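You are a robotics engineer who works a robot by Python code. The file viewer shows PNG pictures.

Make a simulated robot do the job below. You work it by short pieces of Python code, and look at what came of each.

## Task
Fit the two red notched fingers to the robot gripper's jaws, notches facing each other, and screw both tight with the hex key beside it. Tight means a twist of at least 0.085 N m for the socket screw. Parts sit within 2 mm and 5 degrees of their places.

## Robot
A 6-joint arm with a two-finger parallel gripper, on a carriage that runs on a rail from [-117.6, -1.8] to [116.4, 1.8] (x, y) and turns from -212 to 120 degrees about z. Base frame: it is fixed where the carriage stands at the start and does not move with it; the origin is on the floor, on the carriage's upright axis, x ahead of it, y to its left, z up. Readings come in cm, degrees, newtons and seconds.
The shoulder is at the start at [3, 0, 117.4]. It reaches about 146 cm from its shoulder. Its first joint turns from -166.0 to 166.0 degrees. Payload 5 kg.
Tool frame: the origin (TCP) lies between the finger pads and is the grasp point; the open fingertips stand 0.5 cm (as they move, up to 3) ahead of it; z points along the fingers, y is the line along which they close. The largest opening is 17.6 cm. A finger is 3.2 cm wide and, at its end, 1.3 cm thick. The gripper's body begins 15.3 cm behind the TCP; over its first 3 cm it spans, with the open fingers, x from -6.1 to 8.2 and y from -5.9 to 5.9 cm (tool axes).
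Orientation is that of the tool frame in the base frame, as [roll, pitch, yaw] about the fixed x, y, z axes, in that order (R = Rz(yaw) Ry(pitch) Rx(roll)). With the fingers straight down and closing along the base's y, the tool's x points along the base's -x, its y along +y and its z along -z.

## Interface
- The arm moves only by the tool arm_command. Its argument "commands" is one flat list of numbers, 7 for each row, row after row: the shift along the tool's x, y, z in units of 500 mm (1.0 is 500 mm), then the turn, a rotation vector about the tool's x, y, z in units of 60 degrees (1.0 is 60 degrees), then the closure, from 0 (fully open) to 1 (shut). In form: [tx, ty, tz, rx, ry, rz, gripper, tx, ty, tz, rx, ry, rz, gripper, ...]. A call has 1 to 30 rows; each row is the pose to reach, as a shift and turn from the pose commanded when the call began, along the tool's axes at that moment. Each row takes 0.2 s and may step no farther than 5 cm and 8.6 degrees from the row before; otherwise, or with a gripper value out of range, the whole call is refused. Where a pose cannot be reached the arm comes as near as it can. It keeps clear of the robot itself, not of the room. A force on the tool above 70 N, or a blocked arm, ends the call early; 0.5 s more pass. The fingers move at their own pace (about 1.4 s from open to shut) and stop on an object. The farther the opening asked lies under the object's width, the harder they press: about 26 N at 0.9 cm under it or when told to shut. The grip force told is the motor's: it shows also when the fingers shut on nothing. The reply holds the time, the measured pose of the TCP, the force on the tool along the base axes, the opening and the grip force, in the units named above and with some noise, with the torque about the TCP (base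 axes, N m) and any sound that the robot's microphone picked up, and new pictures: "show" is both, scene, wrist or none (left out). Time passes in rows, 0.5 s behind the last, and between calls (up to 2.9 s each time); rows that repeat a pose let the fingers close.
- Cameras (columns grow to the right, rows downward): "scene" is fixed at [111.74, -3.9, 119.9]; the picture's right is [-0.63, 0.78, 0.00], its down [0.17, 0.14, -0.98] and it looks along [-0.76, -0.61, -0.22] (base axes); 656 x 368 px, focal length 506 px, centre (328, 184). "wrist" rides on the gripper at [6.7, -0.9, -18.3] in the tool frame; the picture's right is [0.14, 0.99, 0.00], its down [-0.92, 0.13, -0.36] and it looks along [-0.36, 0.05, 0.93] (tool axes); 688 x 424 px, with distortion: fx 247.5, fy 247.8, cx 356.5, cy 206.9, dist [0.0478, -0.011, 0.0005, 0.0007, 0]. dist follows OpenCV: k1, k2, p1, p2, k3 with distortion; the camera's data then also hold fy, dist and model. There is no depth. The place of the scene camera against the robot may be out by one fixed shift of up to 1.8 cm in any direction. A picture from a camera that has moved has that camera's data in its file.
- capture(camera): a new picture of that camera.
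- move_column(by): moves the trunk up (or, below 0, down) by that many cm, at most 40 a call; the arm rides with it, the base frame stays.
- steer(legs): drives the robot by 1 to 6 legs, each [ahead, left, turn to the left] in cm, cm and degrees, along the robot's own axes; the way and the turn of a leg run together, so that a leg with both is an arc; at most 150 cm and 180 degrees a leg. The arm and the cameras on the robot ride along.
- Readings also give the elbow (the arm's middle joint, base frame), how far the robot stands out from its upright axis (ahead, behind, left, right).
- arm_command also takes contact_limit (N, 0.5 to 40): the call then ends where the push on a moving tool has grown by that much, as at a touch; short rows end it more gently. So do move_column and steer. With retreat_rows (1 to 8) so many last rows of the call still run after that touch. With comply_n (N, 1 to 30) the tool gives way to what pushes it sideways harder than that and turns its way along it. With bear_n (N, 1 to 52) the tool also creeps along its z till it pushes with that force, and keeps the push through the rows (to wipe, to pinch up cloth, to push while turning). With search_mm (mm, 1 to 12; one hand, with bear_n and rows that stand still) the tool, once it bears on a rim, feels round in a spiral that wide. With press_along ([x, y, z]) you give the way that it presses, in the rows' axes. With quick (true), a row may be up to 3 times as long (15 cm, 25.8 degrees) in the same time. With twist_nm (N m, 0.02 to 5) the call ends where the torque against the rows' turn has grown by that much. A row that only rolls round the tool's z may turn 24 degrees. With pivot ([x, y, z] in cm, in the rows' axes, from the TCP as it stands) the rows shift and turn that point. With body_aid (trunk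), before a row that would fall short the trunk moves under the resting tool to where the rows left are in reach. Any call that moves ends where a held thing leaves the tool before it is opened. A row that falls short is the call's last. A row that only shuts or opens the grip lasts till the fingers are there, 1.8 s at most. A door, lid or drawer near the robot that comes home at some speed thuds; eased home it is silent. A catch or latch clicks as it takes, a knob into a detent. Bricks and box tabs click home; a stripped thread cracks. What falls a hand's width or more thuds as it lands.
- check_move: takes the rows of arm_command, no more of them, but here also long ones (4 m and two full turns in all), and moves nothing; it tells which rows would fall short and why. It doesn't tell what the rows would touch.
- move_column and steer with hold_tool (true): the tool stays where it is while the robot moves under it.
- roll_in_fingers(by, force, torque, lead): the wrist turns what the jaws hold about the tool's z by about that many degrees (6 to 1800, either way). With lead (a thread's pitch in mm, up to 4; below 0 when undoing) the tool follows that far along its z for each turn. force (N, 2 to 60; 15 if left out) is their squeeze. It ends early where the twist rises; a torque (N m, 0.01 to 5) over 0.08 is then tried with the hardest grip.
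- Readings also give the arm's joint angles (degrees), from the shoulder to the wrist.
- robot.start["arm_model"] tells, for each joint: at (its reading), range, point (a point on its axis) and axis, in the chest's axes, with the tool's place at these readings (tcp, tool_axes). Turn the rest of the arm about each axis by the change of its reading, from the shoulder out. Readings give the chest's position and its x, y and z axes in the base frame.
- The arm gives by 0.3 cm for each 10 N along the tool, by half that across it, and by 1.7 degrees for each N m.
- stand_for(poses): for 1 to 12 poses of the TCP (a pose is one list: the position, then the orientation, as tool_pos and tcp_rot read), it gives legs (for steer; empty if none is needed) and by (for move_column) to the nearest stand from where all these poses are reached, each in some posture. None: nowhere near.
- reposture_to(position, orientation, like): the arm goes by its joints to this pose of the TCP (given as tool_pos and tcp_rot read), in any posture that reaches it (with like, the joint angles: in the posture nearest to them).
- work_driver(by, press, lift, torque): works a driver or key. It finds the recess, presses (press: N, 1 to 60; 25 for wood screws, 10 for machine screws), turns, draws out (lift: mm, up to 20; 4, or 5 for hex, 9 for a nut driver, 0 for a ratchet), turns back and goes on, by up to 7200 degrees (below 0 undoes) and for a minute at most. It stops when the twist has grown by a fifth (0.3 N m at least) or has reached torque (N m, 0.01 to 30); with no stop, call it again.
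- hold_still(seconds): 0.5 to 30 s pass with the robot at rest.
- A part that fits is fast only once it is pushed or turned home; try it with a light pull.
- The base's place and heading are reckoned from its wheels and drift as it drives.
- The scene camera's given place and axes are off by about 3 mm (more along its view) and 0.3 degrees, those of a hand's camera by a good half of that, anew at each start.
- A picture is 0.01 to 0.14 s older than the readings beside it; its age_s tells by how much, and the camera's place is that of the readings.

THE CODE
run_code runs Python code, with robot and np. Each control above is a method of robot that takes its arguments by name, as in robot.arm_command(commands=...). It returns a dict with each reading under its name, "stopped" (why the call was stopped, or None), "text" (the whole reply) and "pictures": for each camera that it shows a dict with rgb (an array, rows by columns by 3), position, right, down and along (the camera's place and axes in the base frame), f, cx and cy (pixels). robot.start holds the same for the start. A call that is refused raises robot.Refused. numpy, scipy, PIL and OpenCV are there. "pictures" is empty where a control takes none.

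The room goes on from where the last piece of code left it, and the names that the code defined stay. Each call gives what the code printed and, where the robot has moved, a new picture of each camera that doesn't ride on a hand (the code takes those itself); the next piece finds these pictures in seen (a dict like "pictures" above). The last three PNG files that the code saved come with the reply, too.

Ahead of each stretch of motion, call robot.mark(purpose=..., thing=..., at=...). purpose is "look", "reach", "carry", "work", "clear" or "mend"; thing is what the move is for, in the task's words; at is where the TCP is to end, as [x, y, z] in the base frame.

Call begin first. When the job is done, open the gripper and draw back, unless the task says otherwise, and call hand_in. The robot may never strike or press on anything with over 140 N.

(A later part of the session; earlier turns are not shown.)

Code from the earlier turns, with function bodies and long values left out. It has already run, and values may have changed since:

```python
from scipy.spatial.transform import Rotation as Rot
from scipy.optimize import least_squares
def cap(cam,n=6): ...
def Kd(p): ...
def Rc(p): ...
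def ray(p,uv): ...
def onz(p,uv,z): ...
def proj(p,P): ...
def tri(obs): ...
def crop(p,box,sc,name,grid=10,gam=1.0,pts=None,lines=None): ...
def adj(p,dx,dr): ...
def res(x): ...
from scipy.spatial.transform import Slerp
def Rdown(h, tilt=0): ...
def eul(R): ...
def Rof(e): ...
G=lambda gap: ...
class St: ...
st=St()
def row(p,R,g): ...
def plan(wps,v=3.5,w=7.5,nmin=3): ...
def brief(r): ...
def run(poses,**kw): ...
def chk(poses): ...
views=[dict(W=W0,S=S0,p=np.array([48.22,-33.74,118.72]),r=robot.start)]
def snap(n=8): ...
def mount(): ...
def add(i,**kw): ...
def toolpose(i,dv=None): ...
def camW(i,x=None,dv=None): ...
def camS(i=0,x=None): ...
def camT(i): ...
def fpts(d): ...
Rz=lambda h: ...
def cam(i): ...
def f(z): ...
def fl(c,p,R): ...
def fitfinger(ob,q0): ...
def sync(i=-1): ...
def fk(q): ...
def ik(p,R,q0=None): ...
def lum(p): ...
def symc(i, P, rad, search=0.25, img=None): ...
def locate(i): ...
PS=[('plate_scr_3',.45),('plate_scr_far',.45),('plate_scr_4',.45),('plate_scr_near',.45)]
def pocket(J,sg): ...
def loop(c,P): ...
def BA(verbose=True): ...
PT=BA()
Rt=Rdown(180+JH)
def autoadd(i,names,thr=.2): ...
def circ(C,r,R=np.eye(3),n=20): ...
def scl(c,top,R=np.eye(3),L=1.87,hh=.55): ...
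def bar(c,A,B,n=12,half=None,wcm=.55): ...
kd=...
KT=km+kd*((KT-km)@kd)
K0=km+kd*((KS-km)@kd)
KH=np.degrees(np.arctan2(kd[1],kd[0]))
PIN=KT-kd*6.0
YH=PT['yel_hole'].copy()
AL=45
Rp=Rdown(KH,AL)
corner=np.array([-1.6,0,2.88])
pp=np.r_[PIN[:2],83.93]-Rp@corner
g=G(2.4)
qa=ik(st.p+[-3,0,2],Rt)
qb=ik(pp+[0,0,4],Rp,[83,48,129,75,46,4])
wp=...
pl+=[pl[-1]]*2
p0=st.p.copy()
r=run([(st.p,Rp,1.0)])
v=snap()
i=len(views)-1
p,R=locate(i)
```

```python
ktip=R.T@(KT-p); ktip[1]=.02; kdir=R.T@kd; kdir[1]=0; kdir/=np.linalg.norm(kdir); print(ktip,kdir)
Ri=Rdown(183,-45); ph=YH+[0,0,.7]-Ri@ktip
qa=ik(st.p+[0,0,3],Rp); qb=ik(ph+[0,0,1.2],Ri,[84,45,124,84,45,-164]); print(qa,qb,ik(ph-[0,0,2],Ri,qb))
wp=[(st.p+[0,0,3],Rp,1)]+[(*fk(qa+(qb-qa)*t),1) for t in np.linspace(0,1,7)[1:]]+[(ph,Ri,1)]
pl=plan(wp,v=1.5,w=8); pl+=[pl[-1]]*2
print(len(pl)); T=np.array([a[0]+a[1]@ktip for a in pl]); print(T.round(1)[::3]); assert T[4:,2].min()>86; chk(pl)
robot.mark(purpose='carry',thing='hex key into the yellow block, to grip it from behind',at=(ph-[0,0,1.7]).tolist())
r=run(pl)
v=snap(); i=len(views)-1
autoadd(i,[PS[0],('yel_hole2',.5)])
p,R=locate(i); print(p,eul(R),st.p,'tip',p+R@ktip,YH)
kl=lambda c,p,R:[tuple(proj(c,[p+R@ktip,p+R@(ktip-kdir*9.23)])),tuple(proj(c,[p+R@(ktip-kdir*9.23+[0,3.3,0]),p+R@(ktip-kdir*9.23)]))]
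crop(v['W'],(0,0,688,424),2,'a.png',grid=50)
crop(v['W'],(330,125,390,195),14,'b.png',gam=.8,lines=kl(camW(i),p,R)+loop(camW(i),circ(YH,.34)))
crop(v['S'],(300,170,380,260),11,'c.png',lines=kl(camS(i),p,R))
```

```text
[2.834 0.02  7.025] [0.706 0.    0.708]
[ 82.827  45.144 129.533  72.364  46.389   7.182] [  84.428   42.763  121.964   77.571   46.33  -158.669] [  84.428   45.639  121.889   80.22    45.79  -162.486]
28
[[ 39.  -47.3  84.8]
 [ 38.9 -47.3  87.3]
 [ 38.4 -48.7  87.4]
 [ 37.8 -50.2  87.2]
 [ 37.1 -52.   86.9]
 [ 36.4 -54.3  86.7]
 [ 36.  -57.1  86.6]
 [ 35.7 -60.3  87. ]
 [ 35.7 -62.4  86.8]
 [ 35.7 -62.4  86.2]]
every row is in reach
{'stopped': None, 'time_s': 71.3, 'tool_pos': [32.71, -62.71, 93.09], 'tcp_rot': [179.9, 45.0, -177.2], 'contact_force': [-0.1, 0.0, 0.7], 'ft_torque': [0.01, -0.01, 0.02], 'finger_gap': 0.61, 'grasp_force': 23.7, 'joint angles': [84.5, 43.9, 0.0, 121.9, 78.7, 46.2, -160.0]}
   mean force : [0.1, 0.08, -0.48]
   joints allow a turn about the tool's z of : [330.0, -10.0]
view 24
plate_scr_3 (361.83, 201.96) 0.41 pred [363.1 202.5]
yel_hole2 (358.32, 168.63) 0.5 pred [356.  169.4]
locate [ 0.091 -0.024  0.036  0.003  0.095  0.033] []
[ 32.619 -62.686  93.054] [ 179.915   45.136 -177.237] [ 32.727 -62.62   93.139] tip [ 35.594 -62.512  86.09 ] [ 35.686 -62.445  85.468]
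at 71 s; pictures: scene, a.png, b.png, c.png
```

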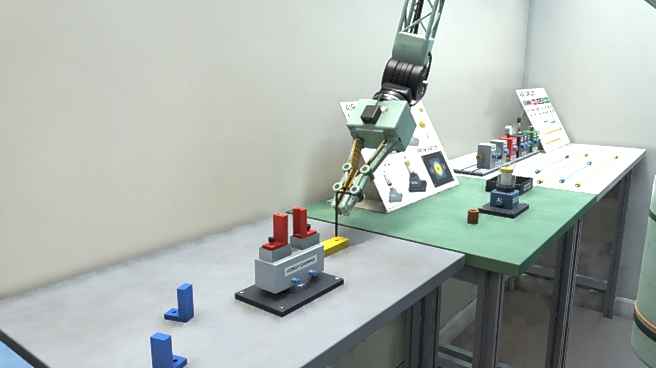

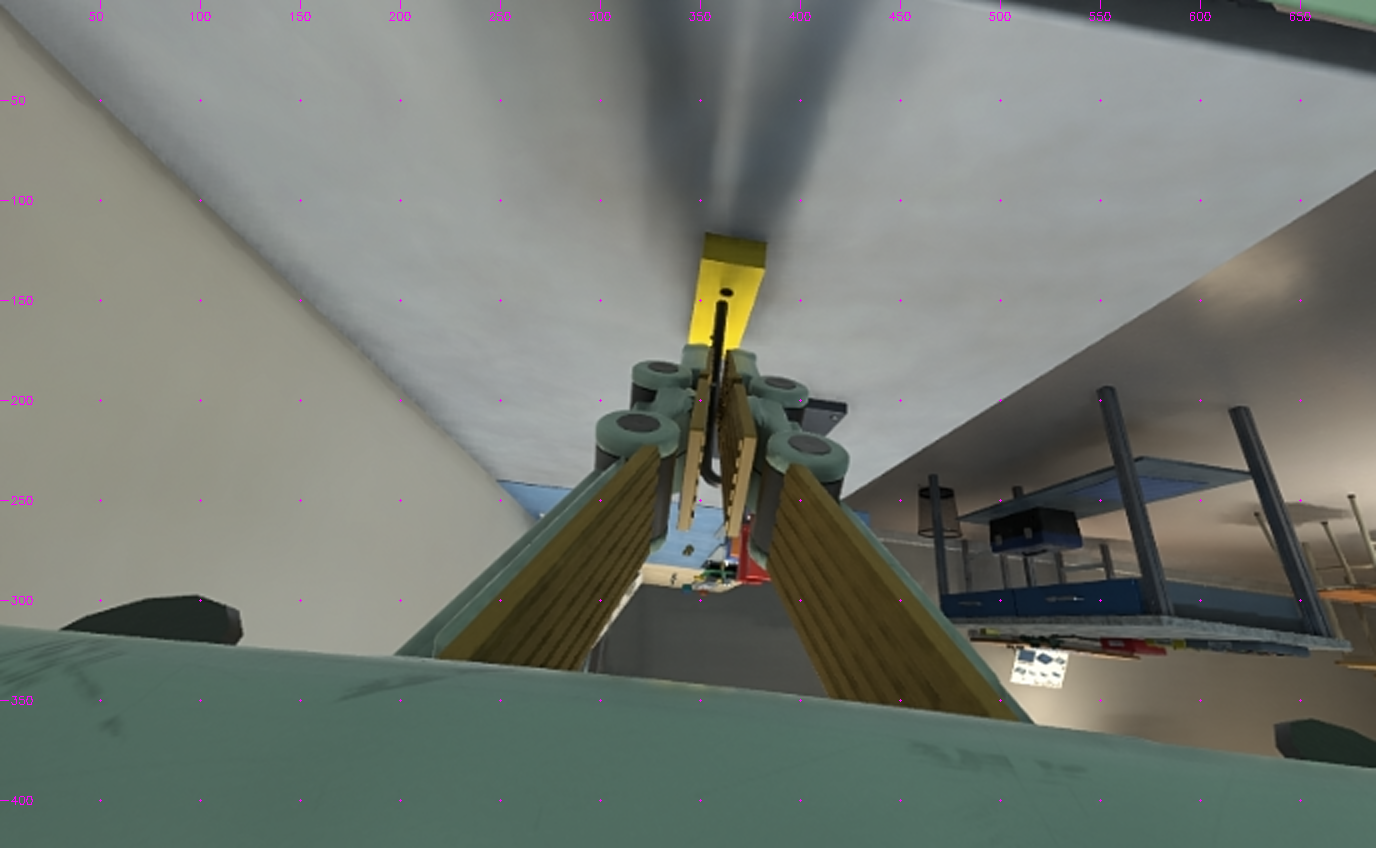

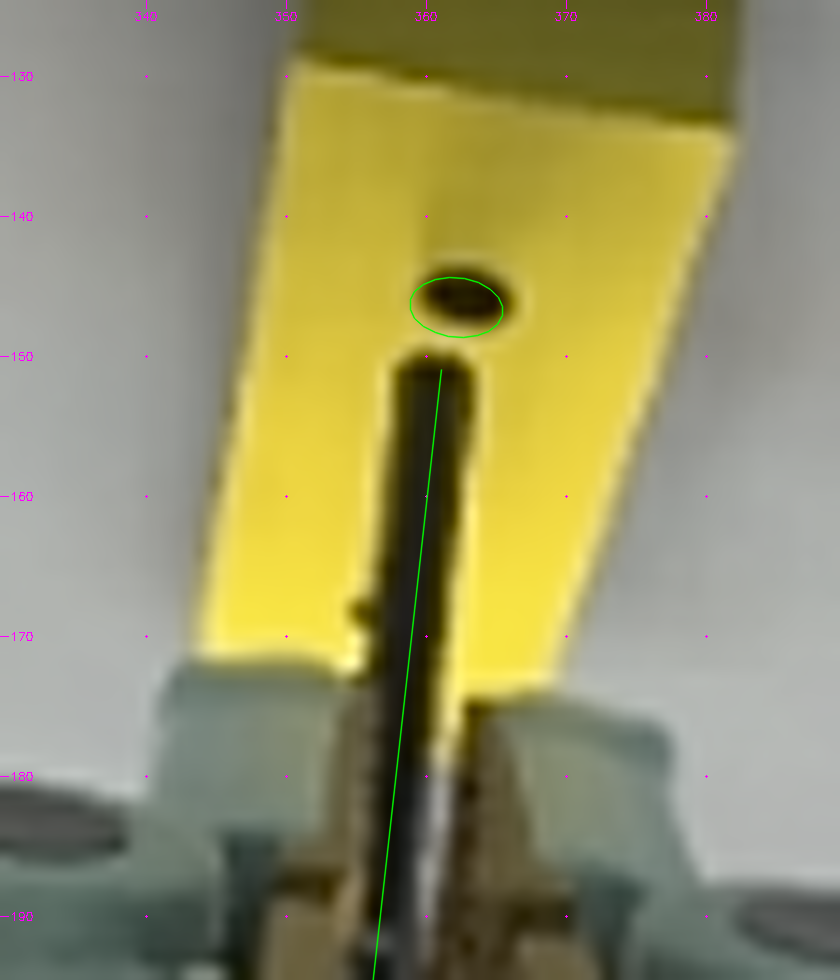

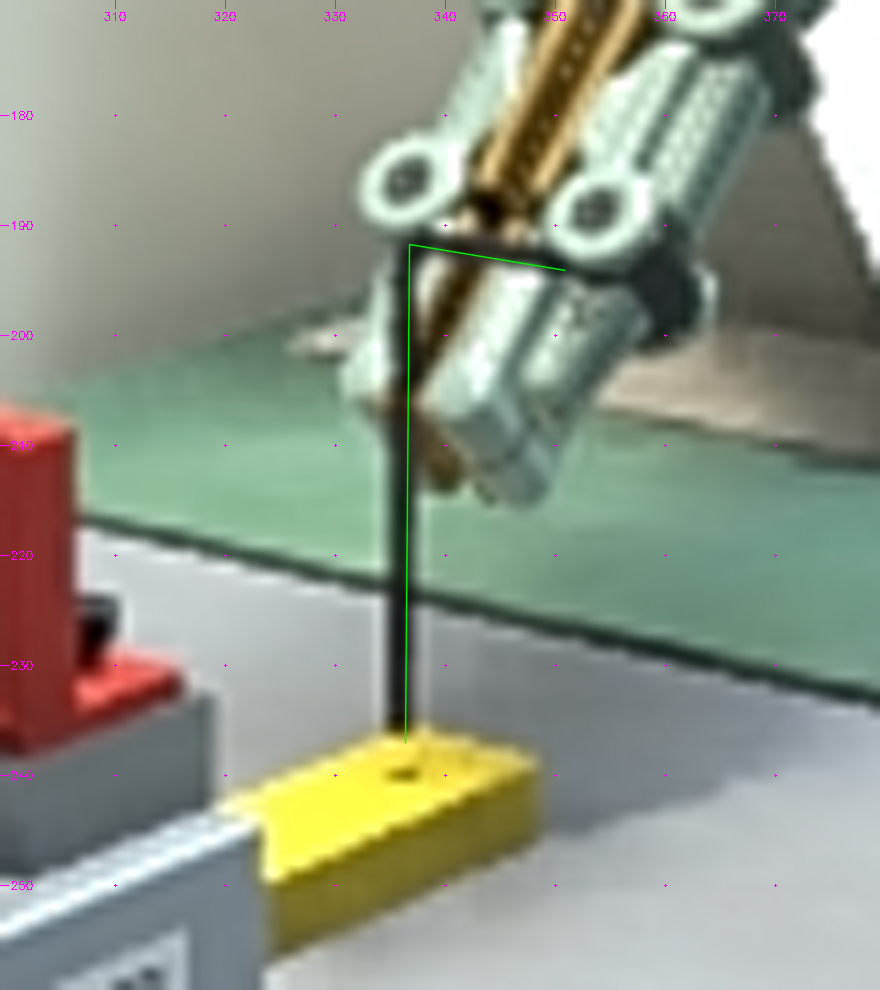

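```python
add(24,yel_hole=(362.8,145.7),yel_c4=(350.2,128.6),yel_c=(382.5,134))
p,R=locate(24); ktip[1]=-.03; print('tip',p+R@ktip,YH)
b=bar(camS(24),p+R@(ktip-kdir*.4),p+R@(ktip-kdir*1.9),n=5); print([x[0] for x in b])
print(symc('S',YH,.5,img=lum(views[24]['S'])),symc('S',YH,.5),proj(camS(),YH),proj(camS(),YH+[0,0,1.8]))
Xt=tri([(camS(),(335.75,236.3)),(camW(24),(360.5,151))]); Xh=tri([(camS(),(336.3,240)),(camW(24),(362.8,145.7))]); print(Xt,Xh,Xt[0]-Xh[0])
```

```text
locate [ 0.135 -0.086  0.088 -0.019  0.069  0.028] [ 0.1  0.2 -0.1  0.2 -0.3 -0.1]
tip [ 35.643 -62.627  86.143] [ 35.686 -62.445  85.468]
[array([335.703, 234.889]), array([335.767, 233.075]), array([335.782, 231.258]), array([335.847, 229.438]), array([335.862, 227.615])]
((336.39, 239.95), 0.06523603786579794) ((336.34, 240.0), 0.08942417699354058) [[336.299 240.311]] [[336.358 231.615]]
(array([ 35.583, -62.65 ,  86.222]), [array([0.1, 0. ]), array([-0.2,  0.1])]) (array([ 35.627, -62.473,  85.503]), [array([0.1, 0. ]), array([-0.1,  0.1])]) [-0.044 -0.177  0.718]
at 71 s; pictures: none, as the robot has not moved
```

```python
t=st.p+[.02,.13,-.5]
r=run(plan([(t,Ri,1)],v=.3))
v=snap(); i=len(views)-1
p,R=locate(i); print('tip',p+R@ktip,YH)
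b=bar(camS(i),p+R@(ktip-kdir*1.0),p+R@(ktip-kdir*2.4),n=5); print([x[0] for x in b])
crop(v['W'],(330,120,390,190),14,'b.png',gam=.8,lines=loop(camW(i),circ(YH,.34)),pts=proj(camW(i),[PT['yel_c'],PT['yel_c4']]))
crop(v['S'],(320,215,355,250),22,'c.png')
```

```text
{'stopped': None, 'time_s': 72.5, 'tool_pos': [32.79, -62.52, 92.53], 'tcp_rot': [180.0, 45.0, -177.2], 'contact_force': [-0.2, -0.1, -0.3], 'ft_torque': [0.03, 0.01, 0.0], 'finger_gap': 0.61, 'grasp_force': 24.0, 'joint angles': [84.5, 44.4, 0.0, 122.0, 79.3, 46.1, -160.9]}
   joints allow a turn about the tool's z of : [330.0, -10.0]
view 25
locate [ 0.177  0.096 -0.018 -0.023  0.09   0.004] []
tip [ 35.59  -62.498  85.583] [ 35.686 -62.445  85.468]
[array([336.289, 234.754]), array([336.303, 233.06 ]), array([336.367, 231.364]), array([336.381, 229.665]), array([336.395, 227.964])]
at 72 s; pictures: scene, b.png, c.png
```

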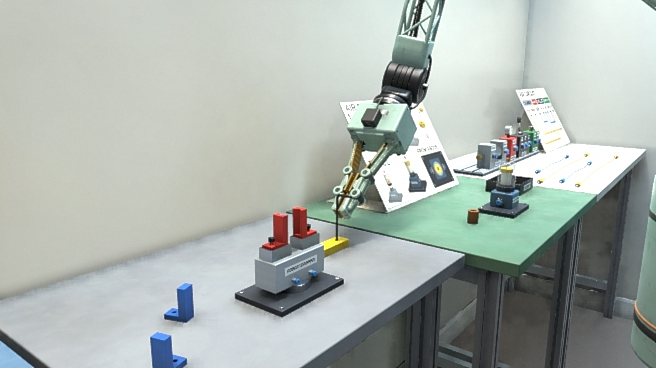

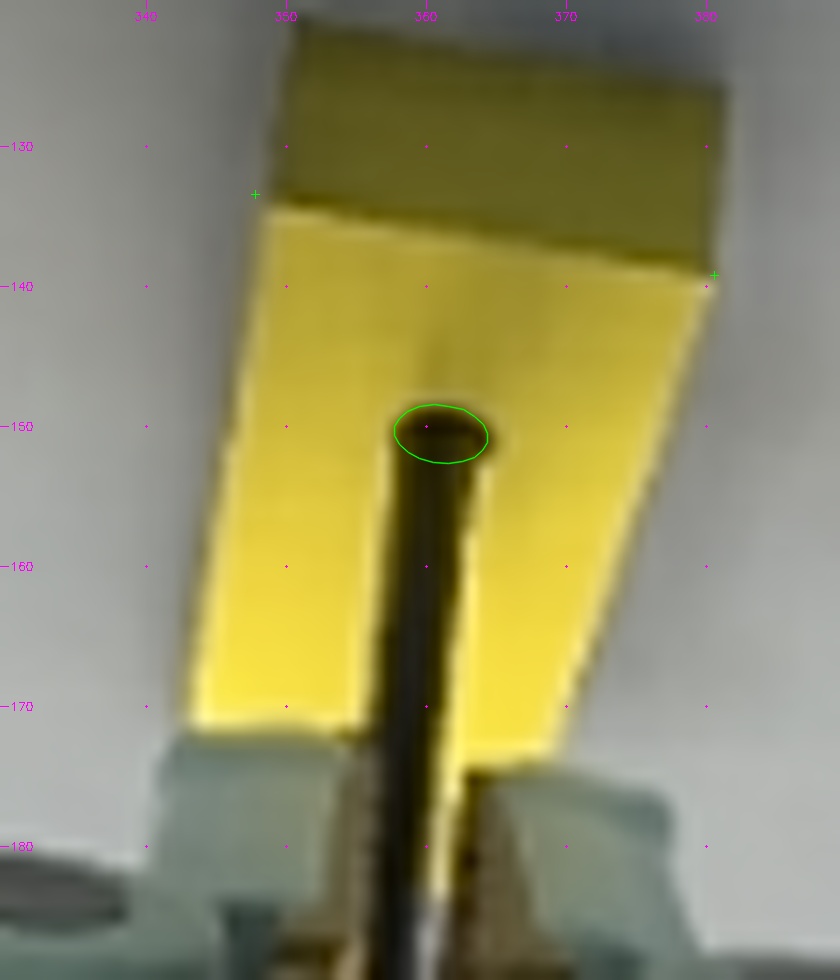

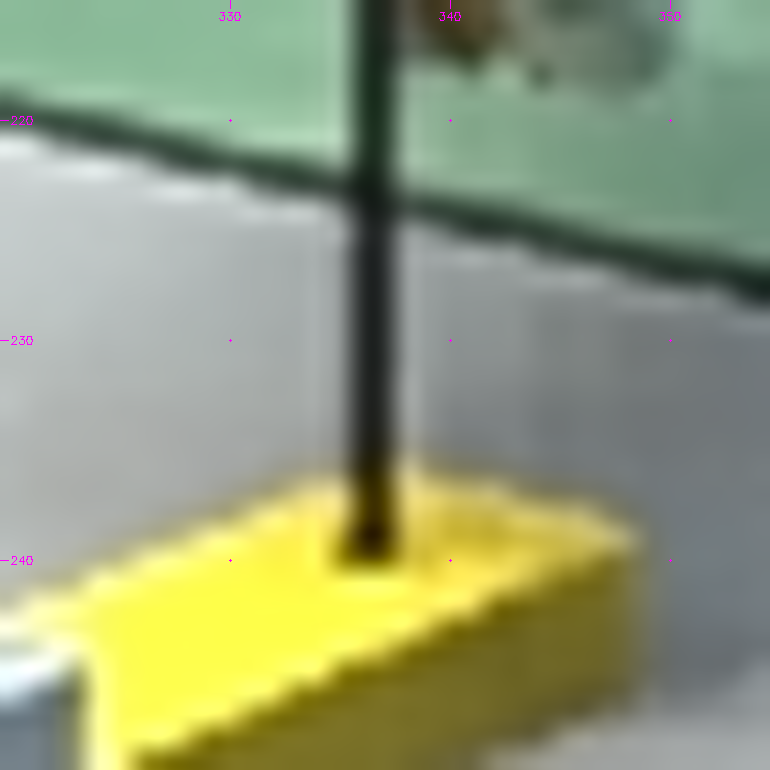

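```python
p0=st.p+[.03,.05,0]
r=run([(p0+[0,0,-d],Ri,1) for d in (0,.08,.2,.35,.5,.65,.8,.95,1.1,1.2,1.3,1.4,1.5,1.6,1.7,1.8)],contact_limit=3)
v=snap(); i=len(views)-1
p,R=locate(i); print('tip',p+R@ktip,YH)
crop(v['W'],(330,120,390,190),14,'b.png',gam=.8,lines=loop(camW(i),circ(YH,.34))+kl(camW(i),p,R),pts=proj(camW(i),[PT['yel_c'],PT['yel_c4']]))
crop(v['S'],(300,170,380,260),11,'c.png',lines=kl(camS(i),p,R))
```

```text
time_s: 75.1
tool_pos: [32.75, -62.51, 91.52]
tcp_rot: [180.0, 45.0, -177.2]
contact_force: [0.8, -0.2, 0.5]
ft_torque: [-0.03, -0.02, 0.0]
finger_gap: 0.61
grasp_force: 23.6
joint angles: [84.4, 45.2, 0.0, 122.1, 80.2, 45.9, -162.1]
elbow: [7.7, -49.02, 159.78]
joints allow a turn about the tool's z of: [330.0, -10.0]
trunk travel left (down, up): [-14.1, 20.9]
robot x, y, heading: [0.11, -0.17, -0.0]
stands out: [139.6, 140.8, 33.9, 69.9]
chest position: [-0.01, -0.02, 117.45]
chest axes: [[1.0, 0.0, 0.0], [0.0, 1.0, 0.0], [0.0, 0.0, 1.0]]
stopped in row 11: the force on the tool changed by as much as was asked; the commanded pose now lies on the row's line, as far along as the tool got
{'stopped': "stopped in row 11: the force on the tool changed by as much as was asked; the commanded pose now lies on the row's line, as far along as the tool got", 'time_s': 75.1, 'tool_pos': [32.75, -62.51, 91.52], 'tcp_rot': [180.0, 45.0, -177.2], 'contact_force': [0.8, -0.2, 0.5], 'ft_torque': [-0.03, -0.02, 0.0], 'finger_gap': 0.61, 'grasp_force': 23.6, 'joint angles': [84.4, 45.2, 0.0, 122.1, 80.2, 45.9, -162.1]}
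   joints allow a turn about the tool's z of : [330.0, -10.0]
   stopped in row 11 : the force on the tool changed by as much as was asked; the commanded pose now lies on the row's line, as far along as the tool got
view 26
locate [ 0.015 -0.026 -0.062  0.019  0.132 -0.009] []
tip [ 35.719 -62.372  84.62 ] [ 35.686 -62.445  85.468]
at 75 s; pictures: scene, b.png, c.png
```

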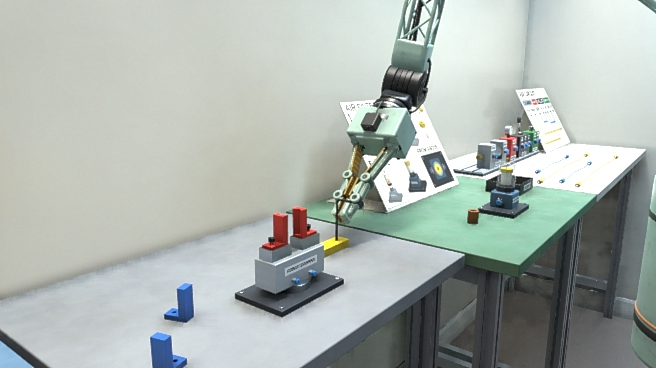

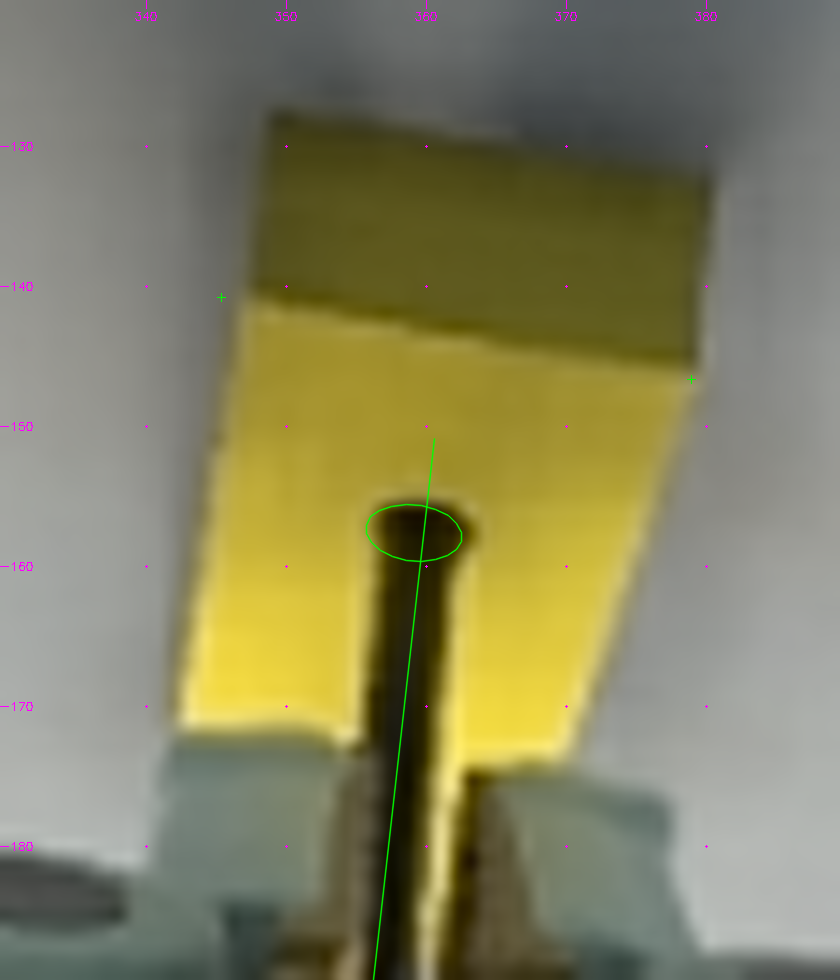

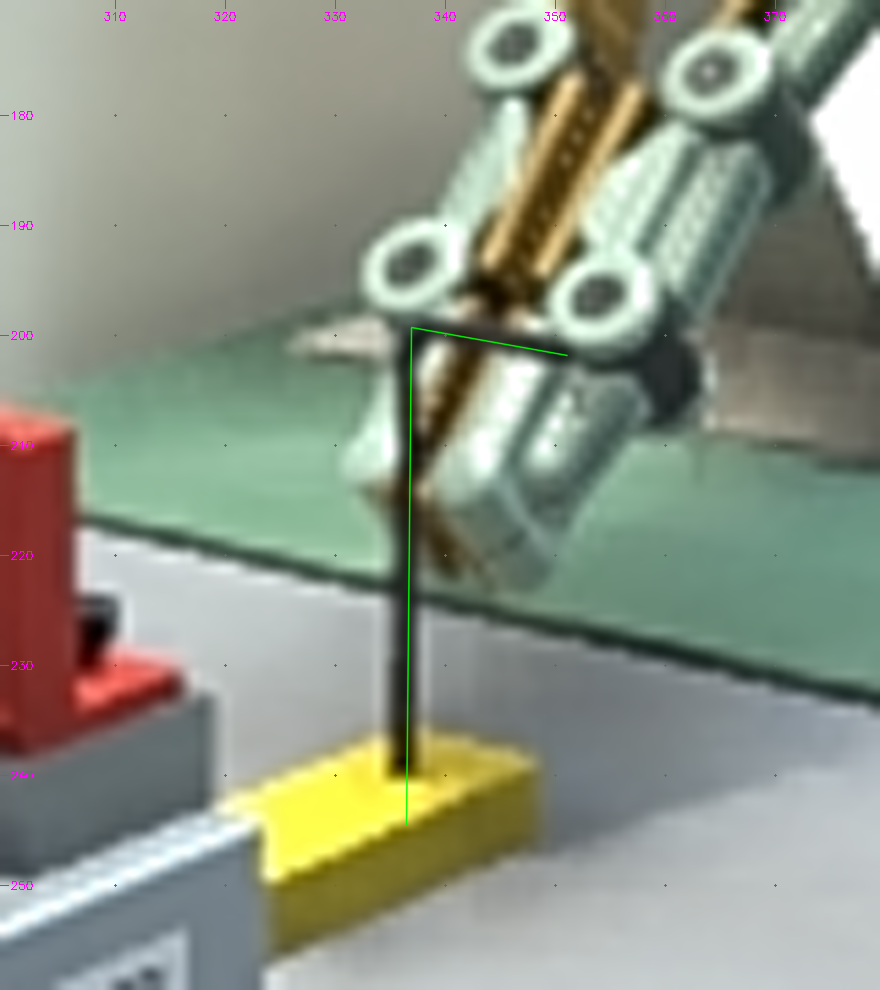

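```python
st.p=np.r_[p0[:2],91.55]; INS=dict(cmd=st.p.copy(),R=Ri)
robot.mark(purpose='clear',thing='hex key standing in the yellow block',at=st.p.tolist())
r=run([(st.p,Ri,G(x)) for x in (1.3,2.0,2.7,3.4,4.0)])
v=snap(); i=len(views)-1
p,R=locate(i)
crop(v['W'],(310,115,420,265),7,'b.png',gam=.8)
crop(v['S'],(300,170,380,260),11,'c.png')
```

```text
{'stopped': None, 'time_s': 76.6, 'tool_pos': [32.73, -62.51, 91.52], 'tcp_rot': [180.0, 45.1, -177.2], 'contact_force': [-1.5, 0.6, 0.1], 'ft_torque': [-0.03, 0.03, 0.0], 'finger_gap': 3.96, 'grasp_force': 0.0, 'joint angles': [84.4, 45.2, 0.0, 122.1, 80.2, 46.0, -162.1]}
   mean force : [-0.2, -0.04, -0.05]
   joints allow a turn about the tool's z of : [330.0, -10.0]
view 27
locate [ 0.012 -0.025 -0.059  0.014  0.109 -0.003] []
at 77 s; pictures: scene, b.png, c.png
```

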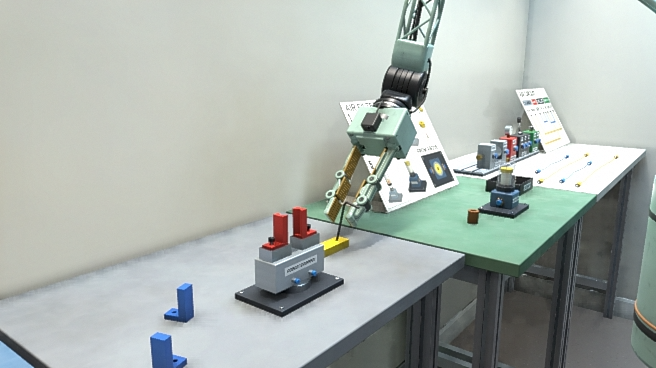

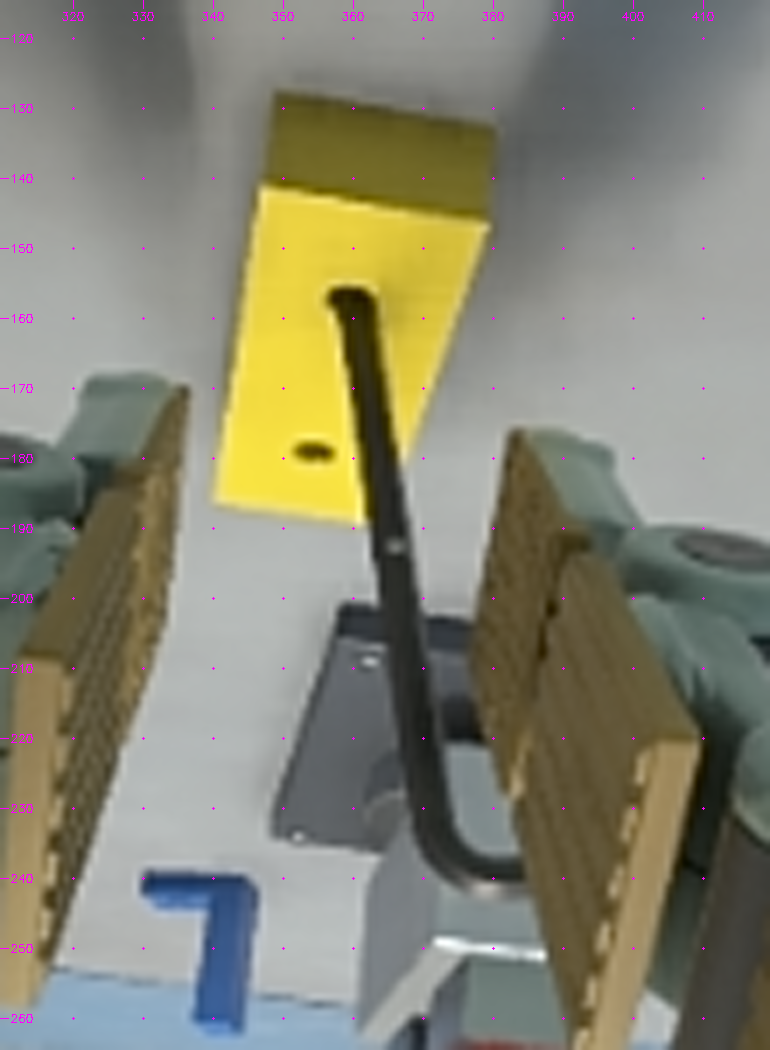

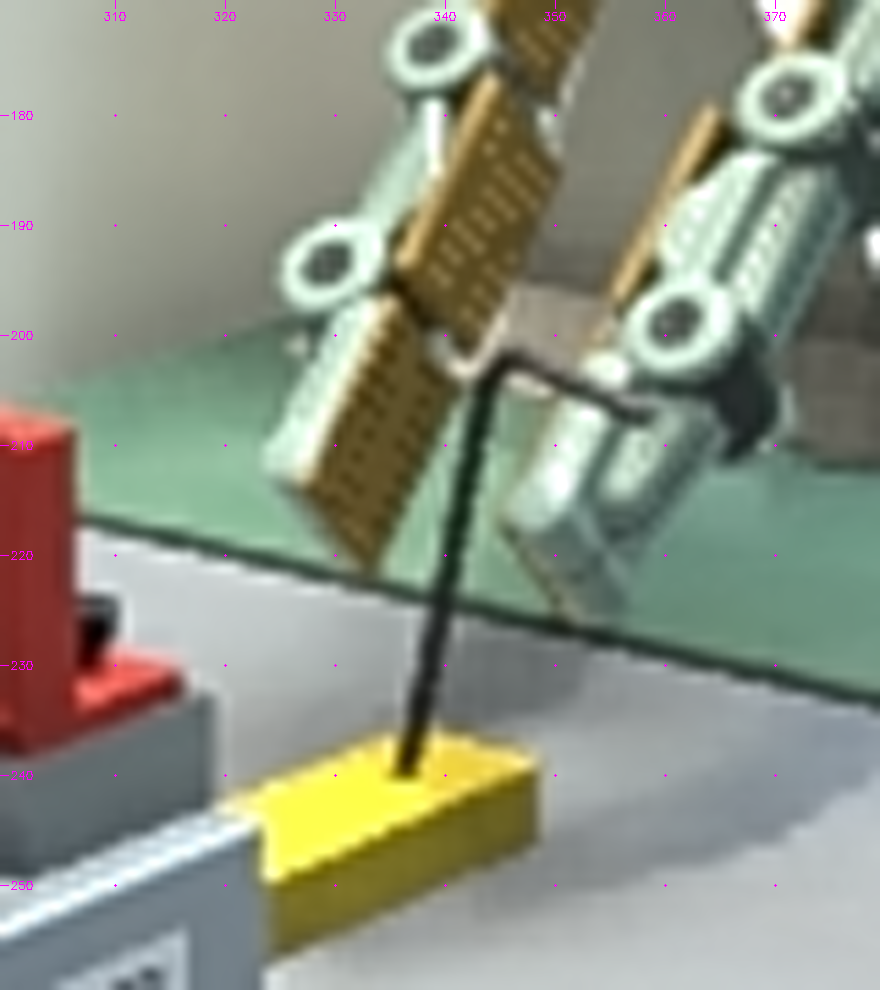

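```python
add(27,yel_hole2=(354.3,179.1),yel_c4=(346.7,140.9),yel_c=(379.7,146.3),yel_c3=(339.8,186.3))
p,R=locate(27)
KL=9.23; KSL=3.3
def keyframe(z):
    # frame like the wanted tool frame: z toward the tip, short leg along -x
    return z[:3],Rdown(z[3])@Rot.from_rotvec(np.radians([z[4],z[5],0])).as_matrix()
def keyseg(T,Rk): C=T-Rk[:,2]*KL; return T,C,C-Rk[:,0]*KSL
def dline(c,A,B,uv):
    a,b=proj(c,[A,B]); d=(b-a)/np.linalg.norm(b-a); return np.cross(np.r_[d,0],np.c_[np.atleast_2d(uv)-a,np.zeros(len(np.atleast_2d(uv)))])[:,2]
cW,cS=camW(27),camS(27)
longobs=[(cW,[(360.5,162),(370.7,230)]),(cS,[(336.8,238),(343.3,206)])]
shortobs=[(cW,[(382,239.3)]),(cS,[(348,202.9),(356,206.5)])]
def f(z):
    T,C,E=keyseg(*keyframe(z)); r=[]
    for c,uv in longobs: r+=list(dline(c,T,C,np.array(uv)))
    for c,uv in shortobs: r+=list(dline(c,C,E,np.array(uv)))
    r+=list(proj(cS,E)[0]-(359,207.7)); r+=[(T[2]-84.63)*10]
    return np.array(r)
z=least_squares(f,[35.7,-62.5,84.6,273,0,10]).x; print(z)
T,C,E=keyseg(*keyframe(z))
longobs=[(cW,[x[0] for x in bar(cW,T+(C-T)*.17,T+(C-T)*.85,n=14)]),(cS,[x[0] for x in bar(cS,T+(C-T)*.15,T+(C-T)*.88,n=14)])]
o=least_squares(f,z,loss='soft_l1',f_scale=.2); z=o.x; print(z,o.fun.round(2))
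T,Rk=keyframe(z); T,C,E=keyseg(T,Rk); print(T,C,E,Rk[:,2])
kls=lambda c,T,C,E:[tuple(proj(c,[T,C])),tuple(proj(c,[C,E]))]
crop(cW,(310,115,420,265),7,'b.png',gam=.8,lines=kls(cW,T,C,E))
crop(cS,(300,170,380,260),11,'c.png',lines=kls(cS,T,C,E))
pg=T-Rk[:,2]*8.5; print(pg,ik(pg,Rk,[62,40,115,0,20,-150]))
```

```text
locate [ 0.028 -0.11  -0.049 -0.008  0.13  -0.03 ] [ 0.1  0.4  0.  -0.2 -0.2 -0.3 -0.4 -0. ]
[ 35.746 -62.612  84.656 276.675  -0.953  12.643]
[ 35.794 -62.556  84.647 274.486   0.417  12.268] [ 0.08 -0.06 -0.05  0.01  0.07 -0.02 -0.21 -0.11 -0.15  0.75  0.15  0.3   0.55 -0.35 -0.01  0.04 -0.07  0.07 -0.03  0.06 -0.04 -0.   -0.11 -0.11  0.03  0.18
  0.12  0.16  0.21 -0.11  0.11 -0.16 -0.12  0.17]
[ 35.794 -62.556  84.647] [ 35.574 -60.606  93.666] [ 35.324 -57.391  92.965] [ 0.024 -0.211 -0.977]
[ 35.591 -60.761  92.953] [  59.354   35.422  123.522  -27.156   11.019 -127.612]
at 77 s; pictures: b.png, c.png
```

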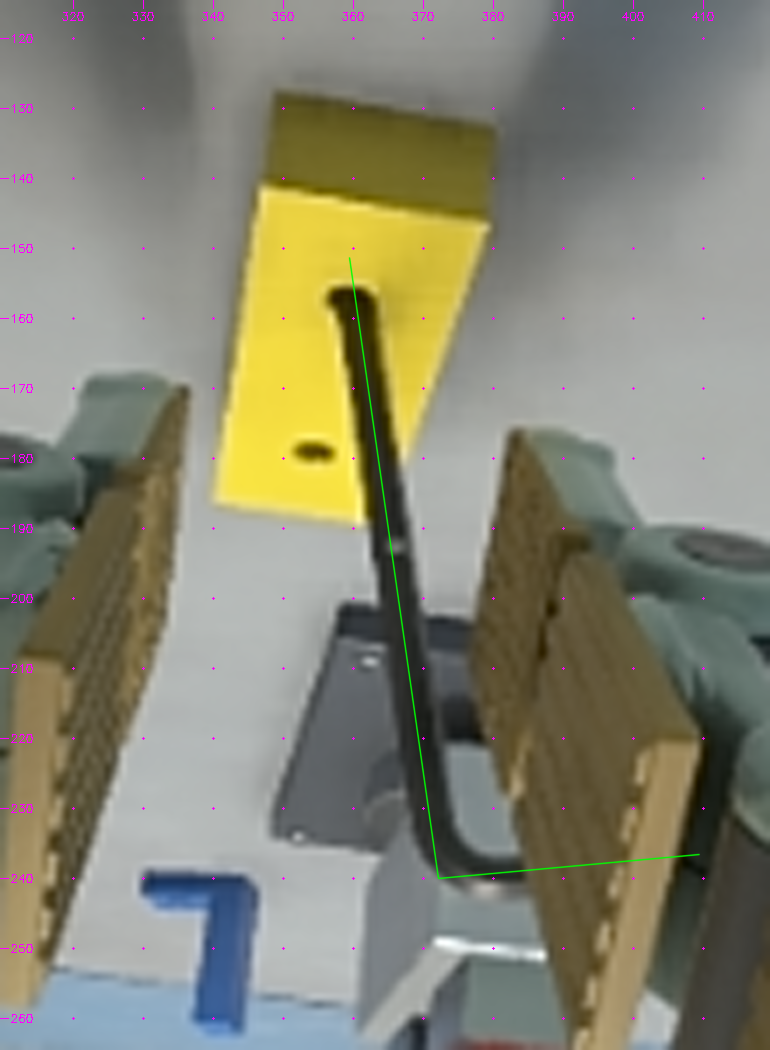

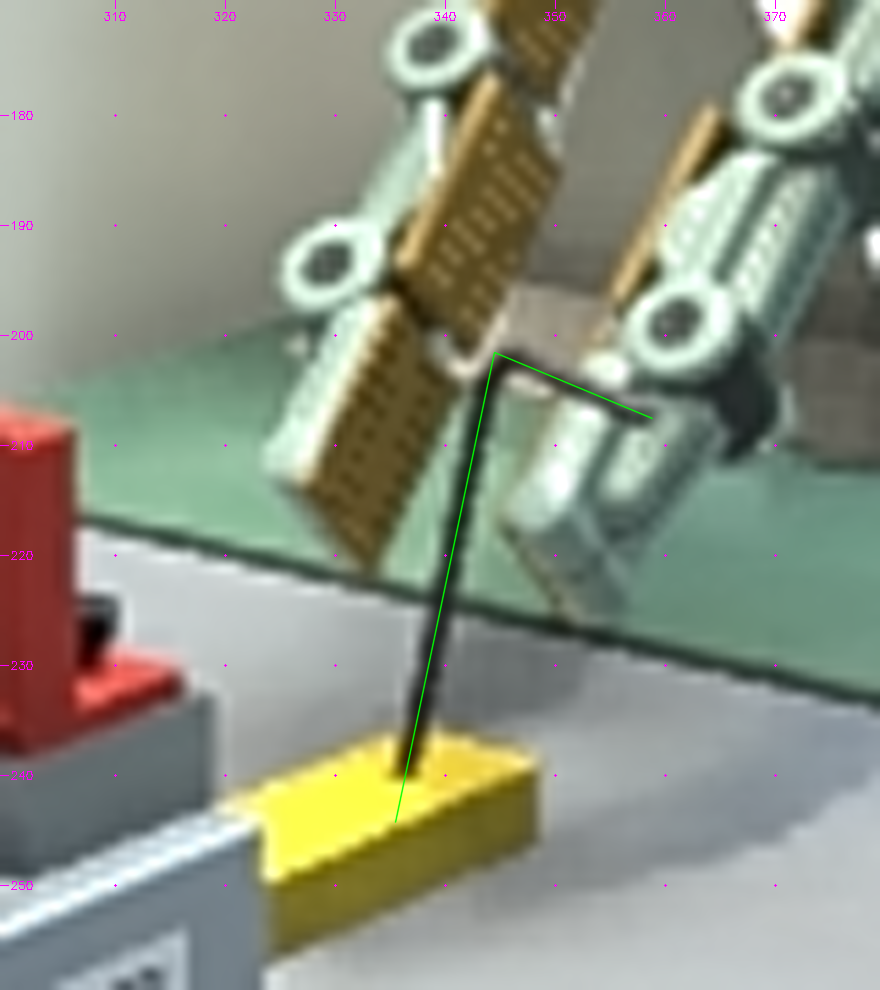

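```python
def clear(pl,pts):
    out=[]
    for p_,R_,g_ in pl:
        L=(np.array(pts)-p_)@R_; h=17.6*(1-g_)/2; L[:,1]=np.abs(L[:,1]); d=[]
        for lo,hi in [((-1.7,h,-1.2),(1.7,h+1.8,3)),((-2.2,h,-15),(2.2,h+3,-.4))]:
            d.append(np.linalg.norm(np.maximum(0,np.maximum(np.array(lo)-L,L-np.array(hi))),axis=1).min())
        out.append(min(d))
    return np.array(out)
kp=np.vstack([np.linspace(T,C,30),np.linspace(C,E,12)])
ph=T-Rk[:,2]*13.3
sl=Slerp([0,1],Rot.from_matrix([Ri,Rk]))
wp=[(st.p-Ri[:,2]*3,Ri,G(4)),((31.0,-62,98.2),sl(.35).as_matrix(),G(3.5)),(ph+[-.6,0,1.0],sl(.88).as_matrix(),G(2.6)),(ph,Rk,G(2.4))]
pl=plan(wp,v=2,w=7); pl+=[pl[-1]]*2; print(len(pl),clear(pl,kp).round(1)); chk(pl)
q=None
for a in pl[::3]: q=ik(a[0],a[1],q); print(q.round(0))
assert clear(pl,kp).min()>.55
robot.mark(purpose='reach',thing='hex key, from behind',at=pg.tolist())
r=run(pl)
v=snap(); i=len(views)-1
autoadd(i,[PS[0],PS[1],('yel_hole2',.5)])
p,R=locate(i); print(p,eul(R),st.p,eul(st.R))
crop(v['W'],(0,0,688,424),2,'a.png',grid=50)
crop(v['W'],(310,120,420,245),8,'b.png',gam=.8,lines=kls(camW(i),T,C,E))
crop(v['S'],(300,150,390,260),9,'c.png',lines=kls(camS(i),T,C,E))
```

```text
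21 [0.9 1.5 1.8 2.1 2.6 3.1 3.6 3.5 3.2 2.9 2.7 2.5 2.3 2.2 2.2 2.3 2.1 1.7 1.6 1.6 1.6]
every row is in reach
[  85.   45.  122.   79.   46. -162.]
[  85.   41.  121.   69.   44. -159.]
[  81.   37.  118.   54.   40. -158.]
[  75.   34.  118.   40.   34. -159.]
[  69.   32.  119.   26.   27. -158.]
[  63.   31.  121.    4.   20. -149.]
[  59.   31.  124.  -20.   15. -135.]
{'stopped': None, 'time_s': 81.1, 'tool_pos': [35.24, -59.67, 97.74], 'tcp_rot': [-179.7, -12.3, -85.3], 'contact_force': [0.7, 0.2, 1.6], 'ft_torque': [-0.01, -0.01, 0.01], 'finger_gap': 2.31, 'grasp_force': 0.1, 'joint angles': [59.1, 30.9, 0.0, 123.8, -20.1, 15.1, -134.7]}
   mean force : [-0.4, -0.32, -0.09]
   joints allow a turn about the tool's z of : [310.0, -40.0]
view 28
plate_scr_3 (242.35, 160.61) 0.09 pred [242.8 159.9]
plate_scr_far (233.74, 225.41) 0.09 pred [234.5 224.6]
yel_hole2 (321.39, 158.4) 0.05 pred [322.4 157.4]
locate [-0.06  -0.102 -0.007 -0.071  0.022  0.042] [ 0.  -0.1 -0.3  0.   0.4 -0.2]
[ 35.274 -59.664  97.764] [-179.661  -12.286  -85.415] [ 35.477 -59.747  97.643] [-179.577  -12.268  -85.56 ]
at 81 s; pictures: scene, a.png, b.png, c.png
```

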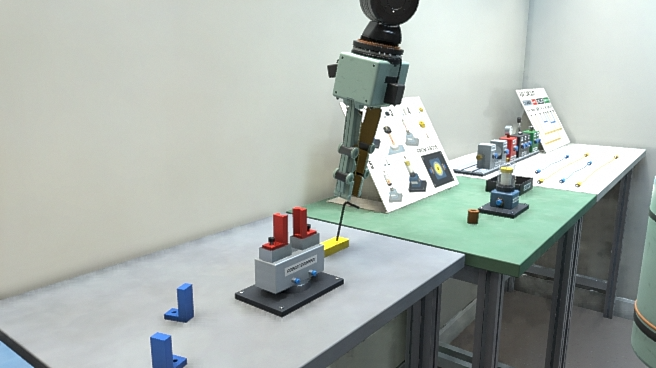

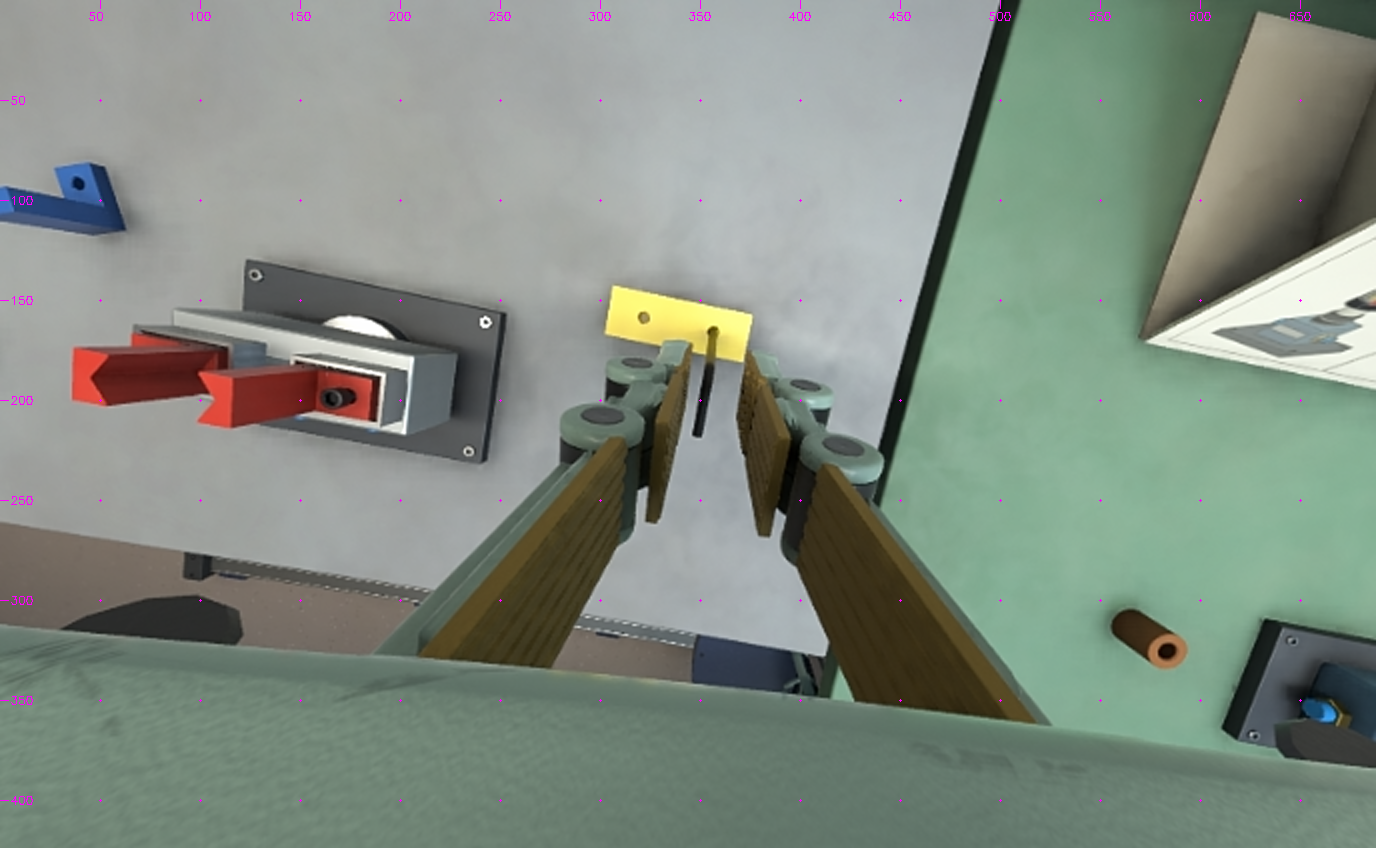

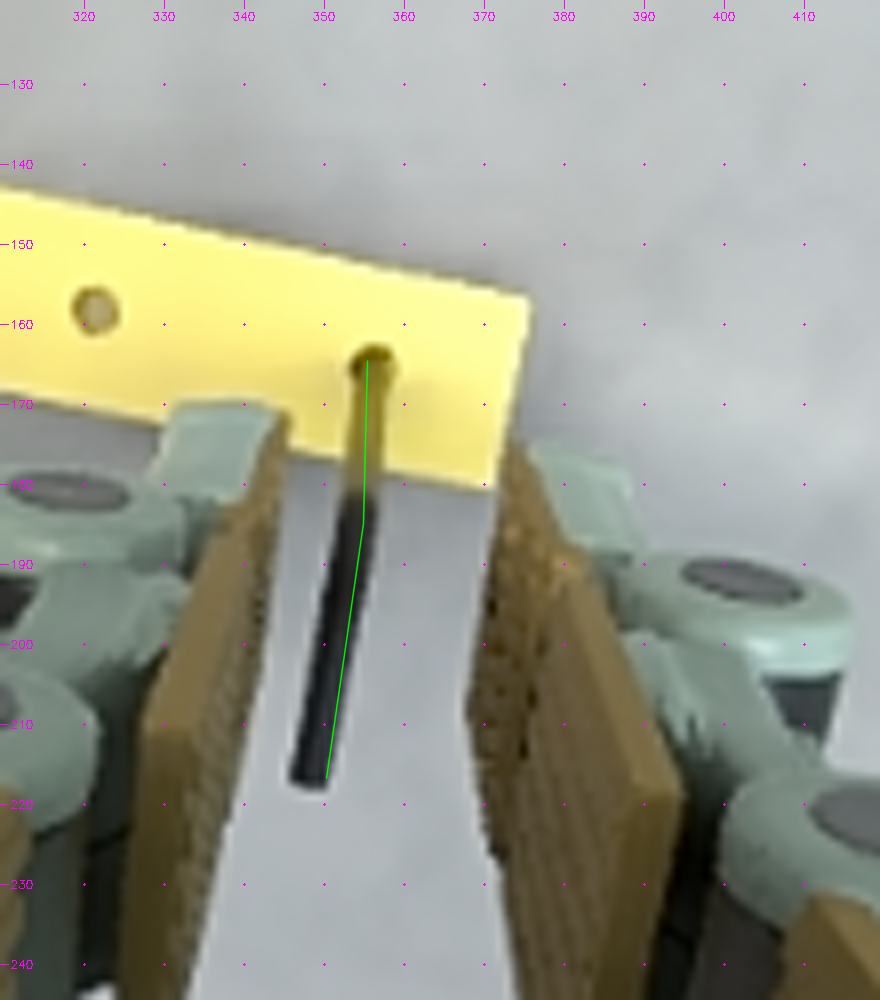

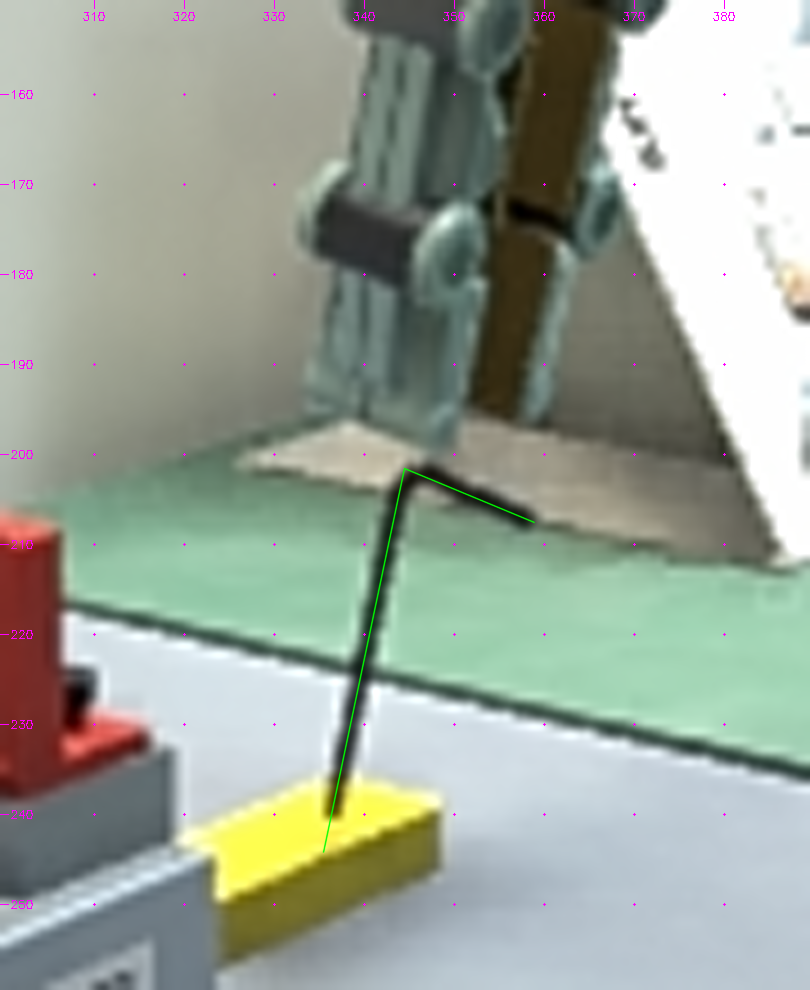

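```python
add(28,yel_c4=(375.8,156.5),yel_c=(371.5,180.8)); autoadd(28,[PS[2],('blue1_hole',.5)])
p,R=locate(28); c3_=camW(28); cS=camS(28)
longobs=[(cW,longobs[0][1]),(cS,[x[0] for x in bar(cS,T+(C-T)*.15,T+(C-T)*.88,n=14)]),(c3_,[(355.5,168),(355.0,174),(354.5,180)])]
shortobs=[(cW,[(382,239.3)]),(cS,[(348,202.7),(356,206.3)]),(c3_,[x[0] for x in bar(c3_,C+(E-C)*.25+[.1,0,0],C+(E-C)*.9+[.15,0,0],n=6)])]
def f(z):
    T,C,E=keyseg(*keyframe(z)); r=[]; off=np.c_[z[6:9],np.zeros(3)]
    for k,(c,uv) in enumerate(longobs): r+=list(dline(c,T,C,np.array(uv)+off[k]))
    for k,(c,uv) in enumerate(shortobs): r+=list(dline(c,C,E,np.array(uv)+off[k]))
    r+=list((proj(cS,E)[0]-(359,207.7))*.5)+list((proj(c3_,E)[0]-(347.9,217.8))*.5); r+=[(T[2]-84.63)*5]+list(z[6:9]*.6)
    return np.array(r)
o=least_squares(f,np.r_[z[:6],0,0,0],loss='soft_l1',f_scale=.2); z=o.x; print(z,o.fun.round(2))
T,Rk=keyframe(z); T,C,E=keyseg(T,Rk); print(T,C,E,Rk[:,2]); print('in tool',R.T@(T-p),R.T@(C-p),R.T@(E-p))
KEYPOSE1=(T.copy(),Rk.copy())
crop(views[28]['W'],(135,170,210,225),14,'b.png',gam=.7,lines=scl(c3_,np.array([52.07,-55.705,93.85])))
```

```text
plate_scr_4 (126.83, 137.0) 0.13 pred [127.3 136.9]
blue1_hole (38.77, 91.43) 0.02 pred [38.7 91.2]
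locate [-0.06  -0.086 -0.019 -0.069  0.022 -0.01 ] [ 0.  -0.1 -0.6  0.2  0.4 -0.  -0.2 -0.1 -0.3  0.   0.4 -0.3  0.5  0.1]
[ 35.749 -62.537  84.657 272.092   0.245  12.25    0.211   0.103   0.056] [ 0.11 -0.04 -0.04  0.01  0.06 -0.04 -0.24 -0.15 -0.2   0.69  0.08  0.22  0.46 -0.45 -0.1  -0.03 -0.02  0.04 -0.09  0.02 -0.01  0.05 -0.04  0.03 -0.01  0.
 -0.08  0.03 -0.05 -0.01  0.03 -0.24 -0.47 -0.41 -0.03  0.01  0.05  0.1  -0.06 -0.01 -0.31  0.03  0.21 -0.57  0.14  0.13  0.06  0.03]
[ 35.749 -62.537  84.657] [ 35.638 -60.582  93.677] [ 35.522 -57.359  92.977] [ 0.012 -0.212 -0.977]
in tool [ 0.064 -0.165 13.417] [ 0.07  -0.264  4.187] [-3.227 -0.403  4.187]
at 81 s; pictures: b.png
```

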